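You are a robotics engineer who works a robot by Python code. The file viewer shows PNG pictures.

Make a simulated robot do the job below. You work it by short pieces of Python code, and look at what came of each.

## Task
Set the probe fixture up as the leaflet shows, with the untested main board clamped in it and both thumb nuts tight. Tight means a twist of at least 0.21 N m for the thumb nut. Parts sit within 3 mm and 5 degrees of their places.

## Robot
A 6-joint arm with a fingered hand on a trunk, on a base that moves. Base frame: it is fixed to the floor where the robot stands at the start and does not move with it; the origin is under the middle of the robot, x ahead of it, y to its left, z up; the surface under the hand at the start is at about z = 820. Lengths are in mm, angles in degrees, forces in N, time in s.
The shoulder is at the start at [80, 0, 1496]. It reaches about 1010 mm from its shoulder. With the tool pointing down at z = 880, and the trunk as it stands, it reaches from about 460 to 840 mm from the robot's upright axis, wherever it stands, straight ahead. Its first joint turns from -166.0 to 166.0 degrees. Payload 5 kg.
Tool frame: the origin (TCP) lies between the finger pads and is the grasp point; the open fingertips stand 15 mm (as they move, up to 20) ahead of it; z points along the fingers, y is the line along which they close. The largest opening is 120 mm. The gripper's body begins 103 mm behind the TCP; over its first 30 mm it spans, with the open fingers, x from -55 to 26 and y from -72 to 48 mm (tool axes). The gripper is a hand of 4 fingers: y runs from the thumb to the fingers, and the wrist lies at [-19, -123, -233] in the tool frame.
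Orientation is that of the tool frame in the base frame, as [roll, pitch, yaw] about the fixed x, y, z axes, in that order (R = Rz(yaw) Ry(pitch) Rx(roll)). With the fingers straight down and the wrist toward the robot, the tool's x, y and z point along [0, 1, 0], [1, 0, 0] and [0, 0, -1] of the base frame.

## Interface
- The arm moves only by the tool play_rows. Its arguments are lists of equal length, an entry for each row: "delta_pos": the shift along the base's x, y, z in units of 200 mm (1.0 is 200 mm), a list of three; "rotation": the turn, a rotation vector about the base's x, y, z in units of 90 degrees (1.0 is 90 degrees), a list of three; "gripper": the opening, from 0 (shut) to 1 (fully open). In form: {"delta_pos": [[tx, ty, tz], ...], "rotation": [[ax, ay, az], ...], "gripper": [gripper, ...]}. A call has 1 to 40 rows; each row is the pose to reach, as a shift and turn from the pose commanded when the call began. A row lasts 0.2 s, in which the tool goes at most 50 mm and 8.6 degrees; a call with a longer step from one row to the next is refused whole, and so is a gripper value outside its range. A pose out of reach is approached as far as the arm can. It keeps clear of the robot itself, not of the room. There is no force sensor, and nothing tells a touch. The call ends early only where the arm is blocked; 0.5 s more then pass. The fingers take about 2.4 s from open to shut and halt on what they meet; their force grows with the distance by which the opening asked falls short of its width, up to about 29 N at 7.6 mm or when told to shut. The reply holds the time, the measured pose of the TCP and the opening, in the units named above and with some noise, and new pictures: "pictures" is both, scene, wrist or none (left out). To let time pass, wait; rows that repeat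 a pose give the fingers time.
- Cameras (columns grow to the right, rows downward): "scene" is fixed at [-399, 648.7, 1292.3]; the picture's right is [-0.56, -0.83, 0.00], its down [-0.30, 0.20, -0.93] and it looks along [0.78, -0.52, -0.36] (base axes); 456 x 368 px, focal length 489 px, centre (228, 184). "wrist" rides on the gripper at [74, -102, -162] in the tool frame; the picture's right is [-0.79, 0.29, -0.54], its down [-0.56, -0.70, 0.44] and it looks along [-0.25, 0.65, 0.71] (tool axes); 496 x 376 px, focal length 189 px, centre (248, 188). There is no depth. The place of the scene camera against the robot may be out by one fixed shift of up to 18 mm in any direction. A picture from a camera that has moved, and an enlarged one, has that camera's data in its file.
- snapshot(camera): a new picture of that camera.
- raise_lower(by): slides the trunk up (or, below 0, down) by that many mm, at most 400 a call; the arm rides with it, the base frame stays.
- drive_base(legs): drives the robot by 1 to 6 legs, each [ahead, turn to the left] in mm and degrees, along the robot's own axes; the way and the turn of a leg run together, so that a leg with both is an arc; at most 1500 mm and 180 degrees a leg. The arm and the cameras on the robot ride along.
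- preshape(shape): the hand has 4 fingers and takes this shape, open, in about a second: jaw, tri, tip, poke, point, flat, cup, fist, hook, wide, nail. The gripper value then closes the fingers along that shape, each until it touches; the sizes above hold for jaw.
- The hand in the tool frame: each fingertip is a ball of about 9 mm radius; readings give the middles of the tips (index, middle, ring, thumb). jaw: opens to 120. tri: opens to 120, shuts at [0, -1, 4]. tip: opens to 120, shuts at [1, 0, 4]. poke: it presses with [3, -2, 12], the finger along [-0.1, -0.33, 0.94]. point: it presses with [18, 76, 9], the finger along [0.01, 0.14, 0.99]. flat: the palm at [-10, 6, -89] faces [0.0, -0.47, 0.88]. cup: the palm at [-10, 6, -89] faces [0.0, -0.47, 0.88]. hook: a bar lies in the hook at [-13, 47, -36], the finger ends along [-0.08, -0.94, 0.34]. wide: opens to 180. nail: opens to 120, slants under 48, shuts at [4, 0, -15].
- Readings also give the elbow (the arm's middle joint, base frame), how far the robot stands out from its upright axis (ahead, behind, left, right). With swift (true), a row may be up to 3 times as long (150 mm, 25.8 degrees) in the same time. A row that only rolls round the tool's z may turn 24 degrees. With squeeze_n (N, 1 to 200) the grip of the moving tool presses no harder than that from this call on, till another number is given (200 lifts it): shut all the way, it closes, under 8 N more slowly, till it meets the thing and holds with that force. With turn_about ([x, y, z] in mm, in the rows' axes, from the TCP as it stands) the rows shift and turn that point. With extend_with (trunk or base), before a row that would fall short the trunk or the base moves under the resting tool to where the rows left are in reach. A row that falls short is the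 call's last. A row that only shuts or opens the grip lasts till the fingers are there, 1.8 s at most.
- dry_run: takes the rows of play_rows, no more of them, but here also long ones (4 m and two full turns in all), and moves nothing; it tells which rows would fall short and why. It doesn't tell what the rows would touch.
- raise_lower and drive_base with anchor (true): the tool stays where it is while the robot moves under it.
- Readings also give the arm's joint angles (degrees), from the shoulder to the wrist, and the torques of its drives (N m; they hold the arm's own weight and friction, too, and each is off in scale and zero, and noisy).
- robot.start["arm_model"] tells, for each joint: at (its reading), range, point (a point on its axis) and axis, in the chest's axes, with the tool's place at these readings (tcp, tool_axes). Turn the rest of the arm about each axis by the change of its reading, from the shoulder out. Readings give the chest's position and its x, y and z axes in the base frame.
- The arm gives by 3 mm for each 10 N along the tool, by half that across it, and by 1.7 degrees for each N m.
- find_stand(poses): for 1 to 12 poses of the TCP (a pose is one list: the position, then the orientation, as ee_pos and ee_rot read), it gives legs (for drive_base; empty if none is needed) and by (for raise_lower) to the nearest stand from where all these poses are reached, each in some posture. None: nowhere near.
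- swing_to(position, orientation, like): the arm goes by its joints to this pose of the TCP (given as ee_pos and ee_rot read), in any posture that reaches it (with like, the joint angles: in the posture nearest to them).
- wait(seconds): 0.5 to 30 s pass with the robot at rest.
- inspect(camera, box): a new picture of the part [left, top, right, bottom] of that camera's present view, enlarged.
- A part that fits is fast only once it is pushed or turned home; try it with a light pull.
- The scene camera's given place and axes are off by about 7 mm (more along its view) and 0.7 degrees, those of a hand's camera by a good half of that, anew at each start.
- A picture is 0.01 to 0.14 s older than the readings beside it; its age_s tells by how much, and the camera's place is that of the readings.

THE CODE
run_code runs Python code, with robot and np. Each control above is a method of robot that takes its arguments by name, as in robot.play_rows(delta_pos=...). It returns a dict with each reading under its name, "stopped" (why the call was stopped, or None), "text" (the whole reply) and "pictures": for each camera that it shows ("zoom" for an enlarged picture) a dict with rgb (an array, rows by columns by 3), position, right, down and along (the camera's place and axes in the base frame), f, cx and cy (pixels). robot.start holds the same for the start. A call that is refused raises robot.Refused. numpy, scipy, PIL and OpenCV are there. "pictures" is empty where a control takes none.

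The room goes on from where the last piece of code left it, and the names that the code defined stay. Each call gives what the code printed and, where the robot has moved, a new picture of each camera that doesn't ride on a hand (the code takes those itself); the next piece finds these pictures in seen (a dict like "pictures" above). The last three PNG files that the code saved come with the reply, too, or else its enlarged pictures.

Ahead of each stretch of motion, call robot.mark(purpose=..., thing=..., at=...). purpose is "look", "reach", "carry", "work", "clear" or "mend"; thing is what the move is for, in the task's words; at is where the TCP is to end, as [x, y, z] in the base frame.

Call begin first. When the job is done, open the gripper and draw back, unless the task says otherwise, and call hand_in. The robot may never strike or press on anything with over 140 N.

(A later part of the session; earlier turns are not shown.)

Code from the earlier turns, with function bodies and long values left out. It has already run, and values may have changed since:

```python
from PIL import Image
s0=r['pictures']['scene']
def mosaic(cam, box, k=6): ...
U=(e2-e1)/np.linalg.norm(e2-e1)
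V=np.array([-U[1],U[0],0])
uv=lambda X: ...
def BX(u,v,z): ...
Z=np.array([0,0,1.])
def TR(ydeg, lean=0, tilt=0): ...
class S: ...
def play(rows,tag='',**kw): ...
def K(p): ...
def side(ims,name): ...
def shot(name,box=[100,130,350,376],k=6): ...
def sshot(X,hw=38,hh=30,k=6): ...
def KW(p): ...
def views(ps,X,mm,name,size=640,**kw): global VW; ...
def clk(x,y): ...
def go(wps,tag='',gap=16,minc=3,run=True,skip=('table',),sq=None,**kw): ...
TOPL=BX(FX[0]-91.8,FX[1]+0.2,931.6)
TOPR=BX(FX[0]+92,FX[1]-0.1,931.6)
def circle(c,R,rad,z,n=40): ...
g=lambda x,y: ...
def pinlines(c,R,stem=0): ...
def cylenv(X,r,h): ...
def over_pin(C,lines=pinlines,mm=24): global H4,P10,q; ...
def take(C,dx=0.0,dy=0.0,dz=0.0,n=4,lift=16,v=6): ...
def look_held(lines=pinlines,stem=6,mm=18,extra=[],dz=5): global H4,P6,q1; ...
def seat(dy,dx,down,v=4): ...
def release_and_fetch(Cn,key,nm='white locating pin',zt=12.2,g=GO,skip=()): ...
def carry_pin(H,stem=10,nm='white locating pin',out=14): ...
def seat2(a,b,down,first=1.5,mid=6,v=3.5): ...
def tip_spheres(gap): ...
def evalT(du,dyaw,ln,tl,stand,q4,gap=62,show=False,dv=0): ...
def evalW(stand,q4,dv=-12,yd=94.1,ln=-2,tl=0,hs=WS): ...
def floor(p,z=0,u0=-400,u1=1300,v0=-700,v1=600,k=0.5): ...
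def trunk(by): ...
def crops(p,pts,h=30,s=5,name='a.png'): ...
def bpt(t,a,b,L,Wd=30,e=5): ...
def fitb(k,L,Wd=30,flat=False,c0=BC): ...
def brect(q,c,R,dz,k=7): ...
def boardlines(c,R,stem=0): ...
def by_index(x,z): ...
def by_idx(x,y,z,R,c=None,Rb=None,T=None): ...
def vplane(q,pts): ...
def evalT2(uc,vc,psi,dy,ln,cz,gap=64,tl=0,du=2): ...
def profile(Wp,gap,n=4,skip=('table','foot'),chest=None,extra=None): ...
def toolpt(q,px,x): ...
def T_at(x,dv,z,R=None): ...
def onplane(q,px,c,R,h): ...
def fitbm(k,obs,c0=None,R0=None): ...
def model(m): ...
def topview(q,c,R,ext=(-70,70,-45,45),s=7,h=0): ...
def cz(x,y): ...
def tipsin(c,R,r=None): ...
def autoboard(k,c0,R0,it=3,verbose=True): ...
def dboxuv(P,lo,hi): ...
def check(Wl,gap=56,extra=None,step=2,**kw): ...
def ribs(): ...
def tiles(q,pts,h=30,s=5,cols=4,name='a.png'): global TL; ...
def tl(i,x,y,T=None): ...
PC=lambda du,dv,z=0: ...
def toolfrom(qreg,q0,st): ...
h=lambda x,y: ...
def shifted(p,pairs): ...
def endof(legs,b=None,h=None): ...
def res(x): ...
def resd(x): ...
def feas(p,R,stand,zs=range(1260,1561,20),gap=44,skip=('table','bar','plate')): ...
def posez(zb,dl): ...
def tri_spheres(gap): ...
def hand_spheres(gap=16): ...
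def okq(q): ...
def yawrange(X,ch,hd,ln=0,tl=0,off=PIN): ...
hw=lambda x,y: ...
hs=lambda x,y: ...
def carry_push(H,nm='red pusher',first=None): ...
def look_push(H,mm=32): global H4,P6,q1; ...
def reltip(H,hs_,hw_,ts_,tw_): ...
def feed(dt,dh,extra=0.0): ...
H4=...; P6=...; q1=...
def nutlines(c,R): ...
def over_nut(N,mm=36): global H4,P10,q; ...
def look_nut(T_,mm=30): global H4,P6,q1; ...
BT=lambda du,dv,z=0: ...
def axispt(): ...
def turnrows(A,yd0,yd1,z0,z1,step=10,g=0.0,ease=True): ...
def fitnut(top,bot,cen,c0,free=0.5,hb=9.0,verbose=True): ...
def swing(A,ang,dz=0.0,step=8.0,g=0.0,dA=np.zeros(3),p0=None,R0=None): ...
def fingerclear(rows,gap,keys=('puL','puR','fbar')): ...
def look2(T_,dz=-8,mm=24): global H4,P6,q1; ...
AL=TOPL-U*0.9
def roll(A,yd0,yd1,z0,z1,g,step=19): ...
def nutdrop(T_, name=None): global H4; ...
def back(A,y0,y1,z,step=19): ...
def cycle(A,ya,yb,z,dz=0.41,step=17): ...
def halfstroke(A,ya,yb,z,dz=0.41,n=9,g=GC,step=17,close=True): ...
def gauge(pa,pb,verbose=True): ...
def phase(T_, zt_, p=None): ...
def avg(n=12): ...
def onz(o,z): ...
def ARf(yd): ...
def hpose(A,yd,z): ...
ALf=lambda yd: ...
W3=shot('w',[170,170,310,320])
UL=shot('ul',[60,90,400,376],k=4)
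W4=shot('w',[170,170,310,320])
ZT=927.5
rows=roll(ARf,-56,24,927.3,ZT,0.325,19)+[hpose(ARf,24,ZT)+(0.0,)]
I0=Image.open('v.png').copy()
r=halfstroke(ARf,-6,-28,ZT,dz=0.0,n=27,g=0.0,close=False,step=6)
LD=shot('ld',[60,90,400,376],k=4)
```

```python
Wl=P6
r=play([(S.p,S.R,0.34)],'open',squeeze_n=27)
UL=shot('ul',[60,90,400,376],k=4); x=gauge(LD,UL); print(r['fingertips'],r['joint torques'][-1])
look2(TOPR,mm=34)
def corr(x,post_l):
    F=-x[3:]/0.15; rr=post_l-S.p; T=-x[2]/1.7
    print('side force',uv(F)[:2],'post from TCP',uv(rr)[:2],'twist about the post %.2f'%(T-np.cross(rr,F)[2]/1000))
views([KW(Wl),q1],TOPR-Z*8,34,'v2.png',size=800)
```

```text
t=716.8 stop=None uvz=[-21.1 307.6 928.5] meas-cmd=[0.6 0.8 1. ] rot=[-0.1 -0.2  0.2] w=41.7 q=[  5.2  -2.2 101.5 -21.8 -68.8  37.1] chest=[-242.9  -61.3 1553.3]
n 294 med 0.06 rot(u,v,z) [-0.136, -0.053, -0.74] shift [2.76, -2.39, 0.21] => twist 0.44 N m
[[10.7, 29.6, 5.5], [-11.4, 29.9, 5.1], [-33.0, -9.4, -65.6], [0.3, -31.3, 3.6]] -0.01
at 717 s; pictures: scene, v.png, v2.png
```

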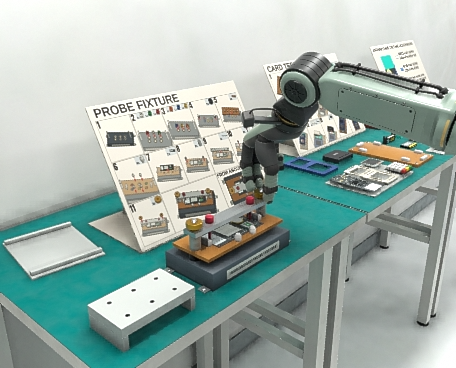

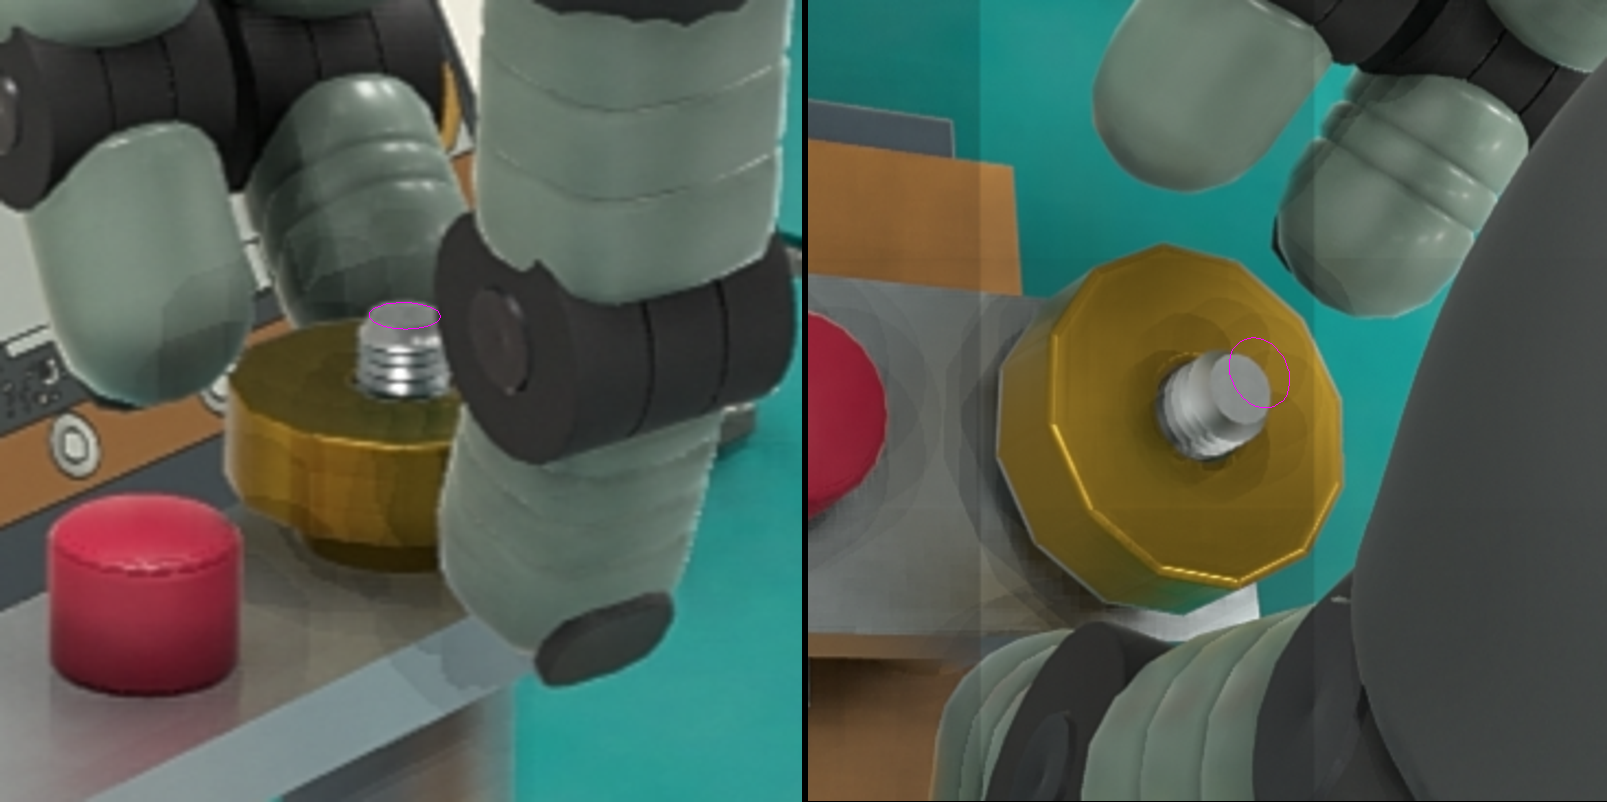

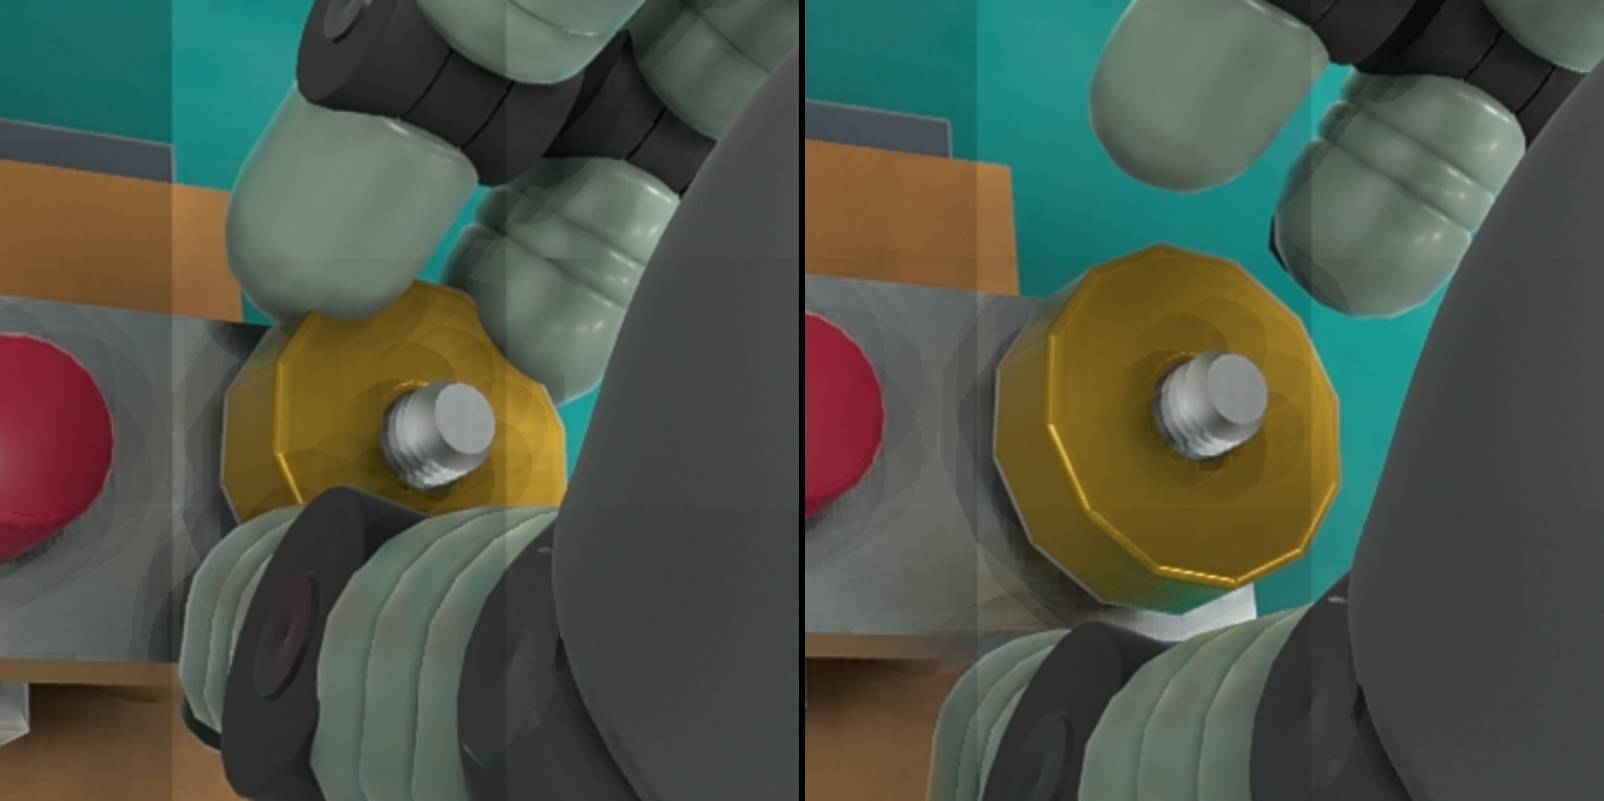

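```python
Pl=onz(clk(463,417),931.6); Pu=onz(clk(1238,388),931.6)
print(uv(Pl),uv(Pu),uv(S.p)); corr(x,Pl); corr(x,Pu)
# heights of both nuts from the scene camera
HLn=sshot(TOPL-Z*8); HRn=sshot(TOPR-Z*8)
a=views([K(HLn)],TOPL-Z*8,20,'a.png',size=800,lines=[circle(TOPL,np.eye(3),3,0),circle(TOPL,np.eye(3),14.7,-6.5)])
b=views([K(HRn)],TOPR-Z*8,20,'b.png',size=800,lines=[circle(TOPR,np.eye(3),3,0),circle(TOPR,np.eye(3),14.7,-6.5)])
side([Image.open('a.png'),Image.open('b.png')],'v.png')
```

```text
[-18.8 304.8 931.6] [-21.4 307.  931.6] [-21.7 306.8 927.5]
side force [-18.4  15.9] post from TCP [ 3. -2.] twist about the post 0.43
side force [-18.4  15.9] post from TCP [0.3 0.3] twist about the post 0.43
at 717 s; pictures: a.png, b.png, v.png
```

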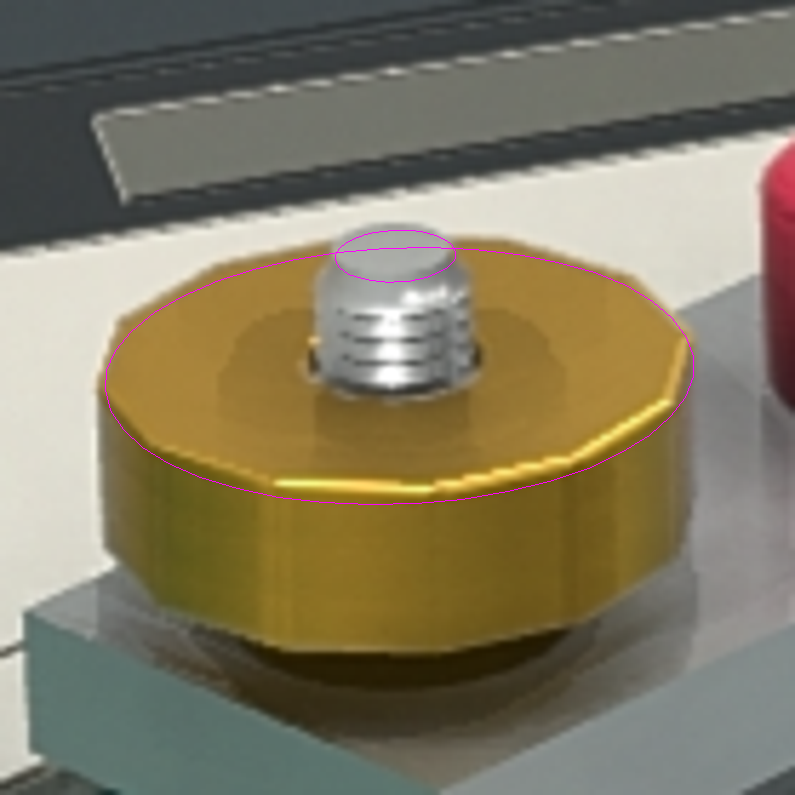

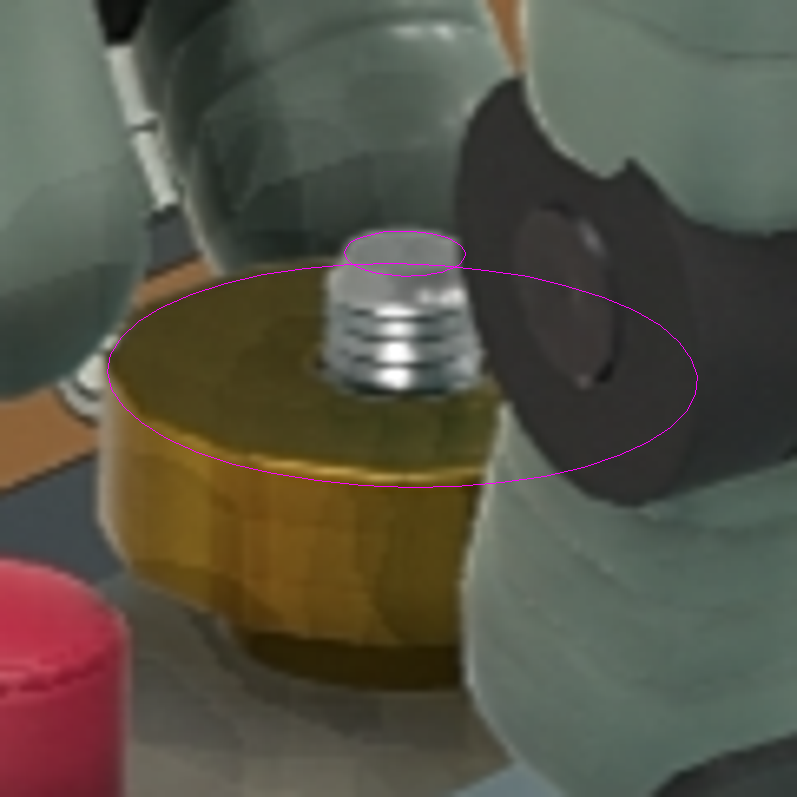

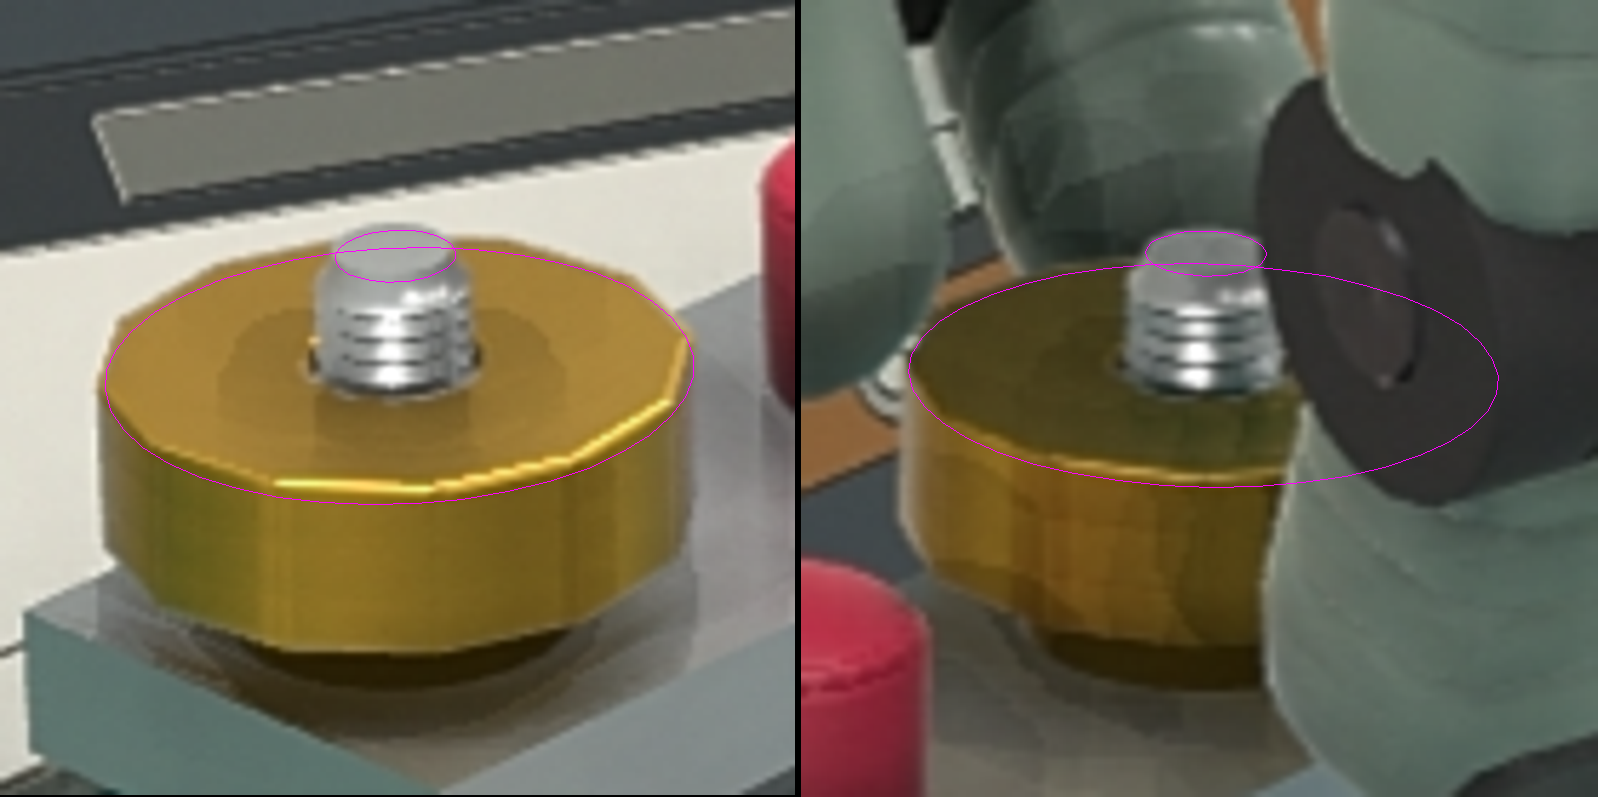

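```python
pL,RL=hpose(AL,40,ZT)
wp=[(S.p+Z*14,None,0.37,9),(S.p+Z*32-U*25,TR(-18),0.38,22),(pL+Z*32+U*25,TR(34),0.38),(pL+Z*15,RL,0.38,20),(pL+Z*0.5,RL,0.38,7)]
robot.mark(purpose='reach',thing='left thumb nut',at=pL.tolist())
r=go(wp,'toLeft',gap=42,minc=1)
look2(TOPL,mm=34)
```

```text
toLeft n 17 clear [('fbar', (4.2, 0)), ('nutL', (4.7, 14)), ('postR', (10.9, 0)), ('puL', (12.1, 16))] | q [ -0.9  -2.6  94.2 -21.8 -70.8 -29.4] [  5.    4.1 107.   17.4 -65.4  37.6] | every row is in reach
t=720.3 stop=None uvz=[-202.1  309.1  928.1] meas-cmd=[1.5 1.  0.1] rot=[-0.1 -0.2  0.2] w=44.2 q=[ -0.8   4.2  94.3  17.4 -65.6 -29.7] chest=[-242.7  -61.1 1553.3]
at 720 s; pictures: scene, v.png
```

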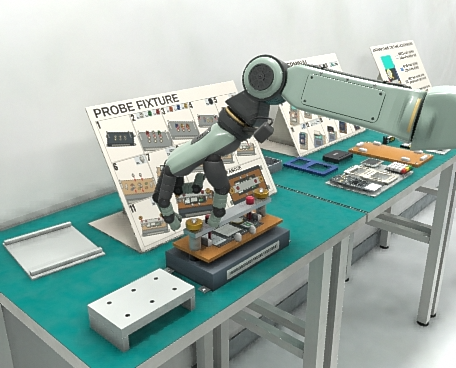

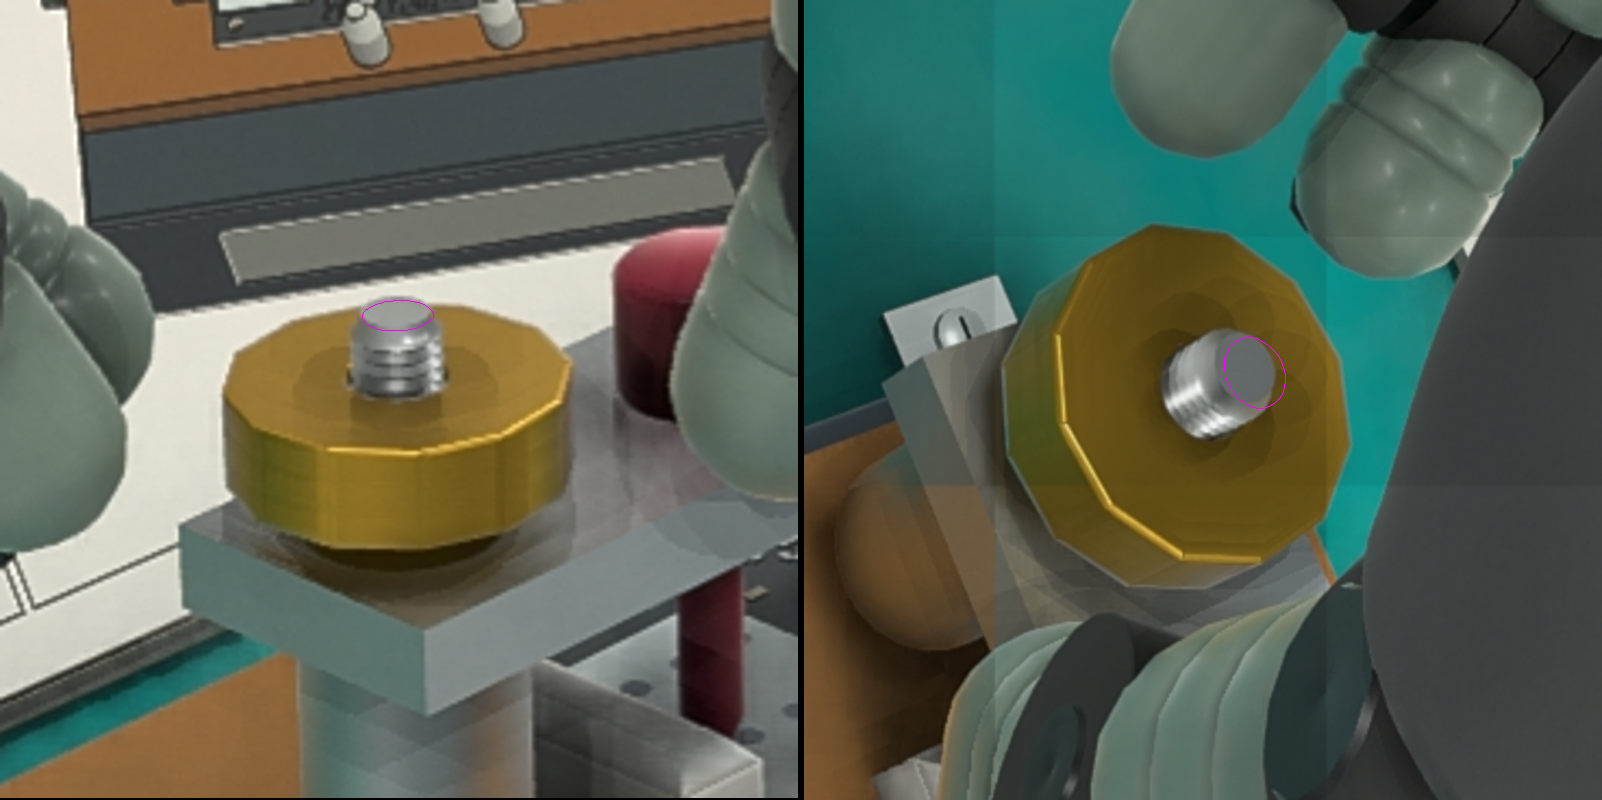

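```python
Pu=onz(clk(1248,371),931.6); print(S.R.T@(Pu-S.p))
robot.mark(purpose='work',thing='left thumb nut',at=hpose(AL,8,ZT)[0].tolist())
r=halfstroke(AL,40,8,ZT,dz=0.0,n=27,g=0.0,close=True,step=8)
print(r['fingertips'],r['joint torques'][-1])
look2(TOPL,mm=34)
```

```text
[-0.1 -0.  -3.6]
t=723.0 stop=None uvz=[-204.8  307.   927.3] meas-cmd=[-0.8 -1.  -0.2] rot=[ 0.3 -0.2  0.8] w=18.7 q=[-10.1   1.4  97.2  -8.9 -62.4  15.1] chest=[-244.4  -60.8 1552.6]
[[12.7, 15.1, 3.5], [-10.4, 19.3, 5.3], [-33.3, -5.3, -77.2], [-3.5, -19.6, 2.8]] -0.06
at 723 s; pictures: scene, v.png
```

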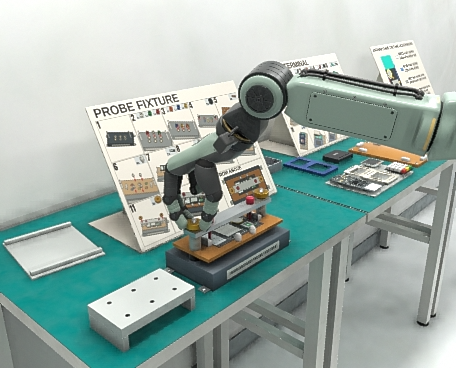

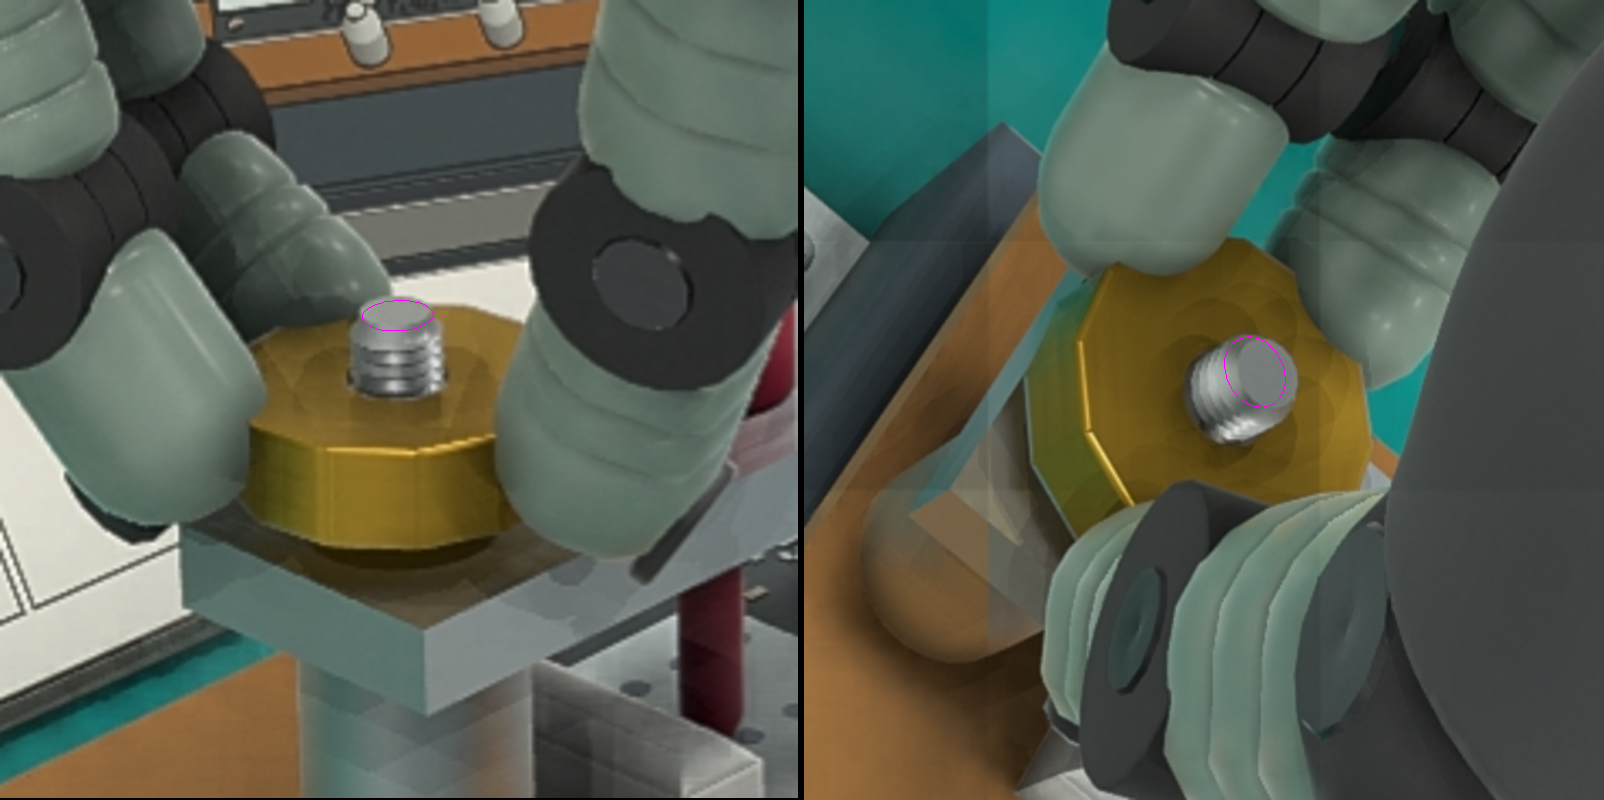

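```python
r=halfstroke(AL,8,-10,ZT,dz=0.0,n=27,g=0.0,close=False,step=6)
print(r['fingertips'],r['joint torques'][-1])
look2(TOPL,mm=34); Image.open('v.png').save('v0.png'); Wl=P6; LD=shot('ld',[60,90,400,376],k=4)
r=play([(S.p,S.R,0.37)],'open',squeeze_n=27)
UL=shot('ul',[60,90,400,376],k=4); x=gauge(LD,UL); print(r['fingertips'],r['joint torques'][-1])
look2(TOPL,mm=34)
```

```text
t=724.3 stop=None uvz=[-206.2  307.7  926.9] meas-cmd=[-2.  -0.3 -0.6] rot=[ 0.2 -0.1  0.7] w=18.7 q=[-15.6   3.1  95.4 -22.7 -68.8  39.9] chest=[-243.9  -60.7 1552.7]
[[11.9, 16.6, 3.7], [-13.4, 18.1, 4.2], [-33.3, -5.3, -77.2], [-2.0, -19.0, 2.8]] 0.21
t=725.7 stop=None uvz=[-203.1  308.9  928.7] meas-cmd=[1.  0.9 1.2] rot=[ 0.  -0.2  0.1] w=46.3 q=[-15.6   3.1  95.5 -23.1 -69.2  40.3] chest=[-244.2  -62.4 1553.1]
n 157 med 0.14 rot(u,v,z) [0.053, -0.149, -0.677] shift [3.11, 0.66, 0.98] => twist 0.40 N m
[[12.3, 30.7, 4.3], [-11.1, 30.8, 4.8], [-32.5, -8.5, -66.7], [-0.2, -32.8, 2.7]] -0.05
at 726 s; pictures: scene, v0.png, v.png
```

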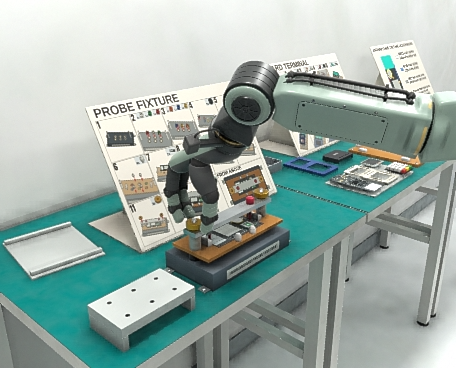

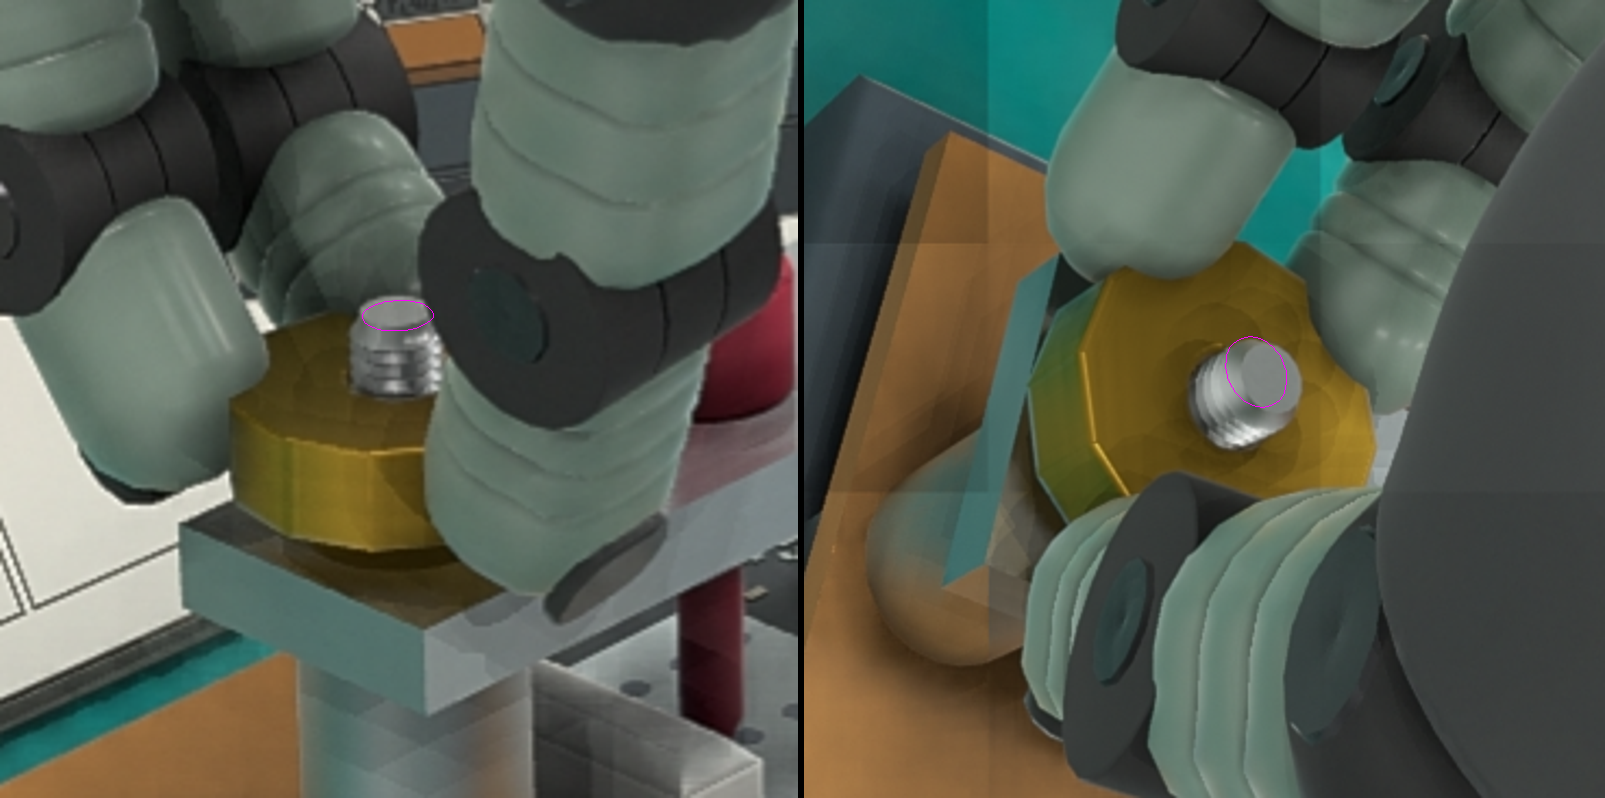

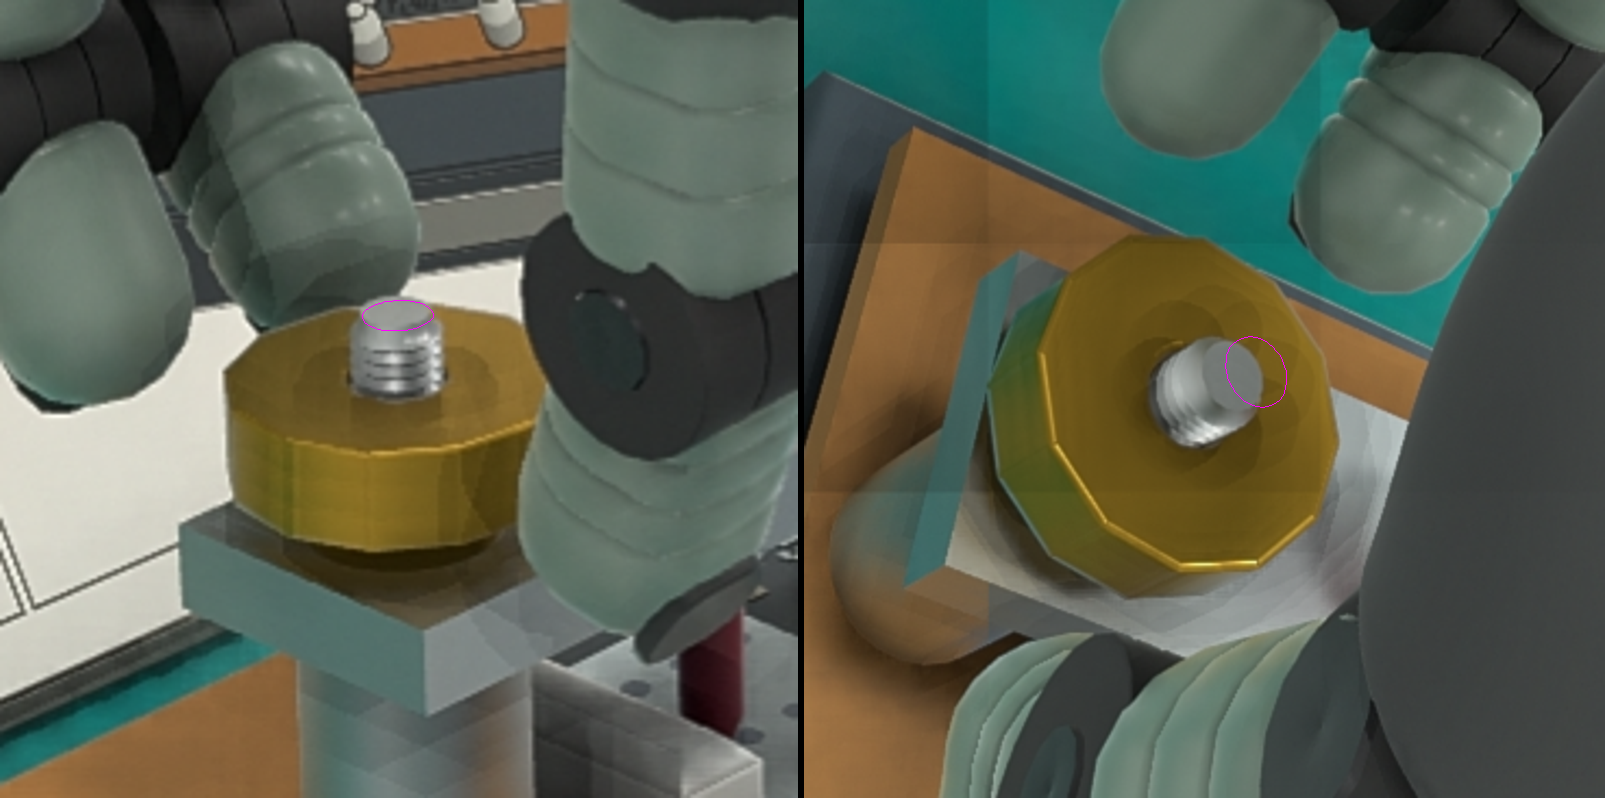

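```python
pe=BX(-110,200,1040)
wp=[(S.p+Z*16,None,0.42,10),(S.p+Z*55-V*12+U*8,TR(-8),0.6,24),(pe,TR(0),1.0)]
robot.mark(purpose='clear',thing='probe fixture',at=pe.tolist())
r=go(wp,'clear',gap=44,minc=1)
F1=shot('f',[0,0,496,376],k=3); Image.fromarray(F1['rgb']).save('w.png')
p=mosaic('scene',[150,170,310,300],k=6); Image.fromarray(p['rgb']).resize((1440,1170),Image.BICUBIC).save('s.png')
```

```text
clear n 12 clear [('nutL', (3.5, 0)), ('fbar', (5.8, 0)), ('postL', (14.1, 0)), ('puL', (15.4, 0))] | q [-15.9 -13.4  95.  -23.4 -82.2  14.8] [ -4.4   3.5 131.3 -10.  -69.5  40.6] | every row is in reach
t=728.6 stop=None uvz=[-109.2  199.6 1040.3] meas-cmd=[ 0.8 -0.4  0.3] rot=[ 0.  -0.2  0. ] w=103.7 q=[ -3.9 -13.6 131.5  -9.8 -81.9  14.4] chest=[-244.1  -62.5 1553.1]
at 748 s; pictures: scene, w.png, s.png
```

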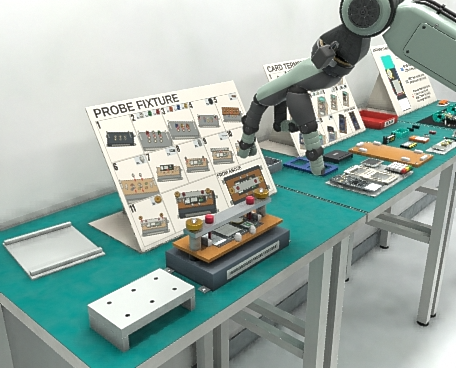

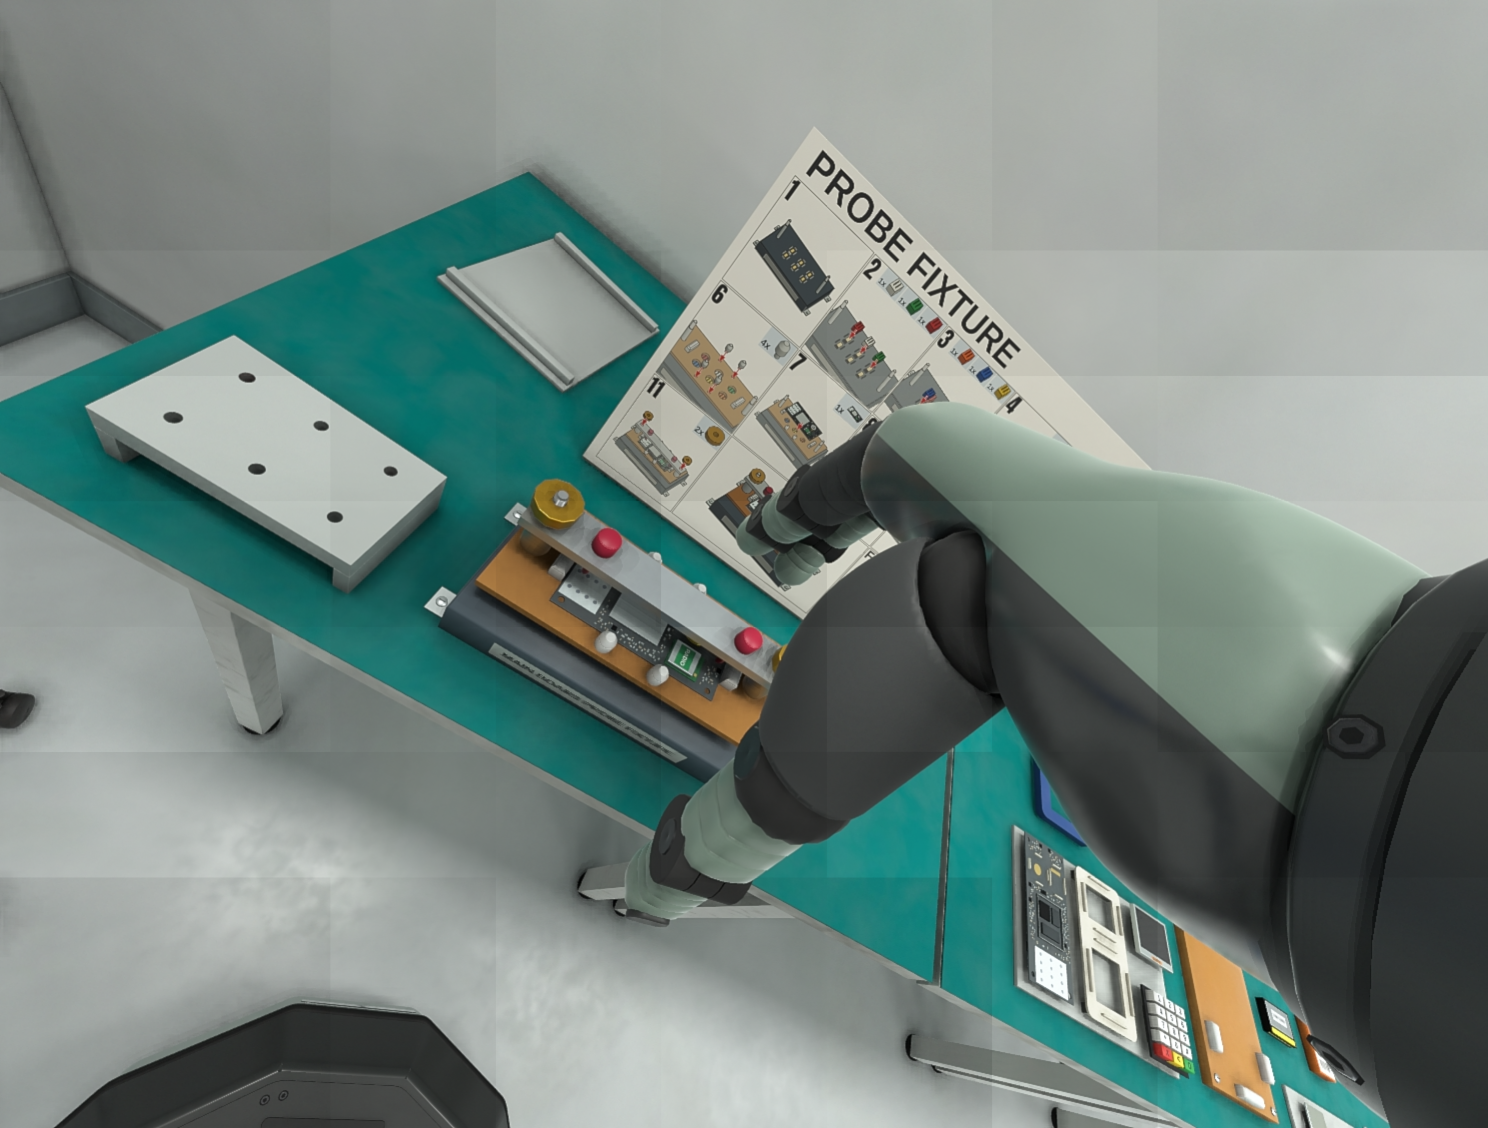

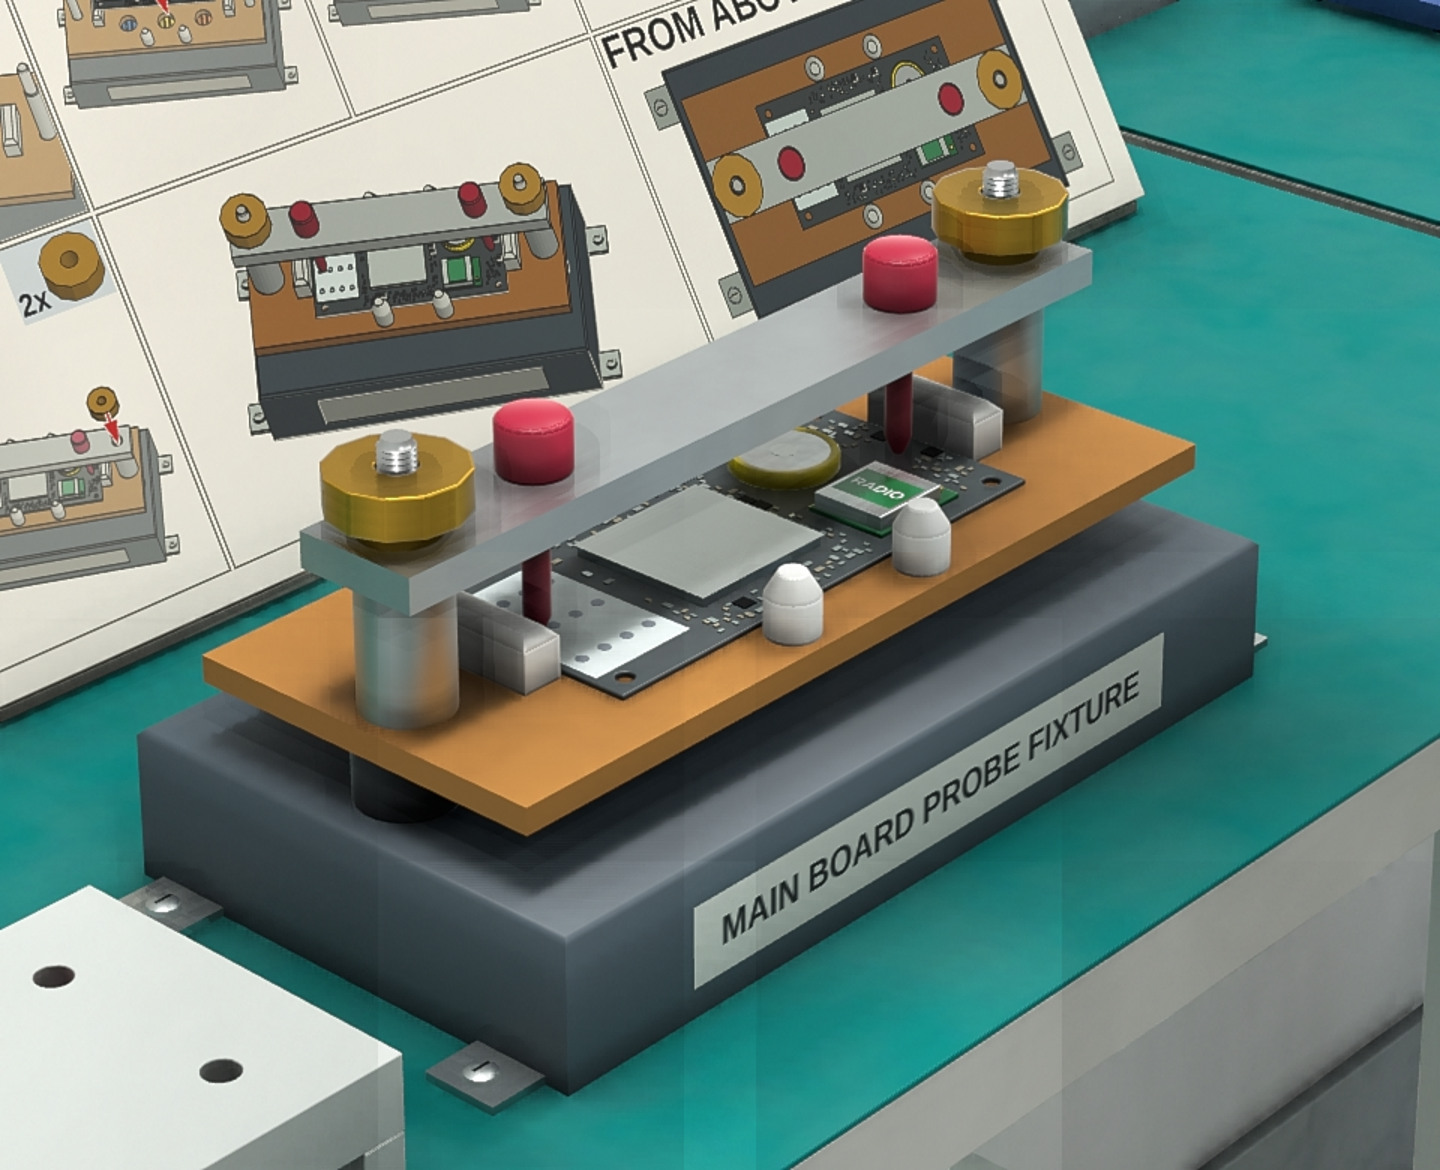

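```python
a=robot.start['pictures']['scene']['rgb'] if 'pictures' in robot.start else s0['rgb']
b=robot.snapshot(camera='scene')['pictures']['scene']['rgb']
side([Image.fromarray(np.asarray(a,np.uint8)).resize((912,736),Image.BICUBIC),Image.fromarray(np.asarray(b,np.uint8)).resize((912,736),Image.BICUBIC)],'v.png')
```

```text
at 750 s; pictures: v.png
```

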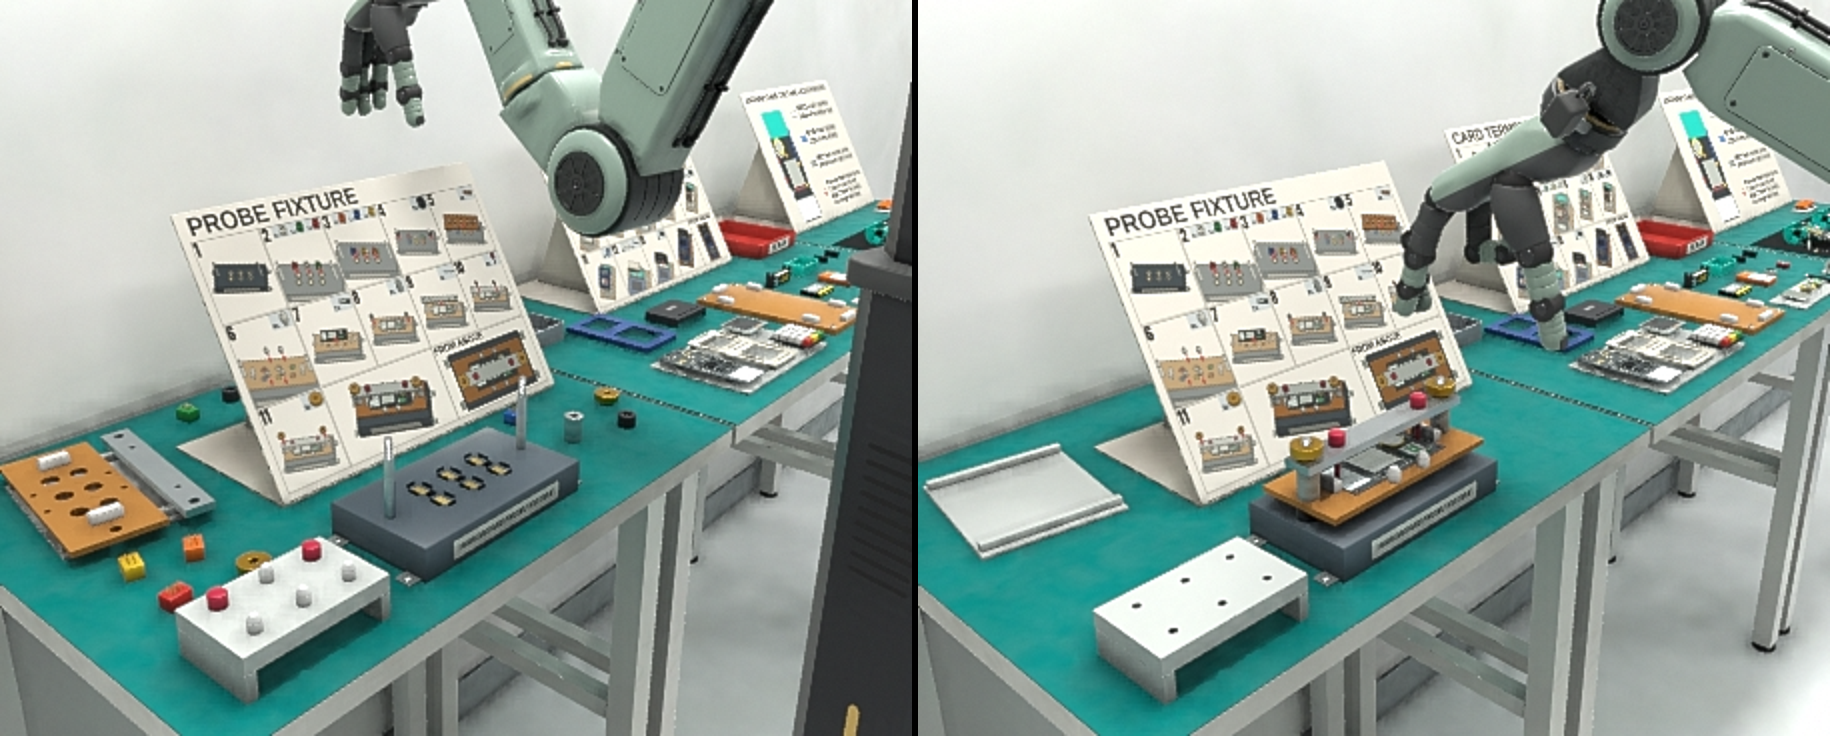

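Request:
hand_in()

```text
Handed in.
```

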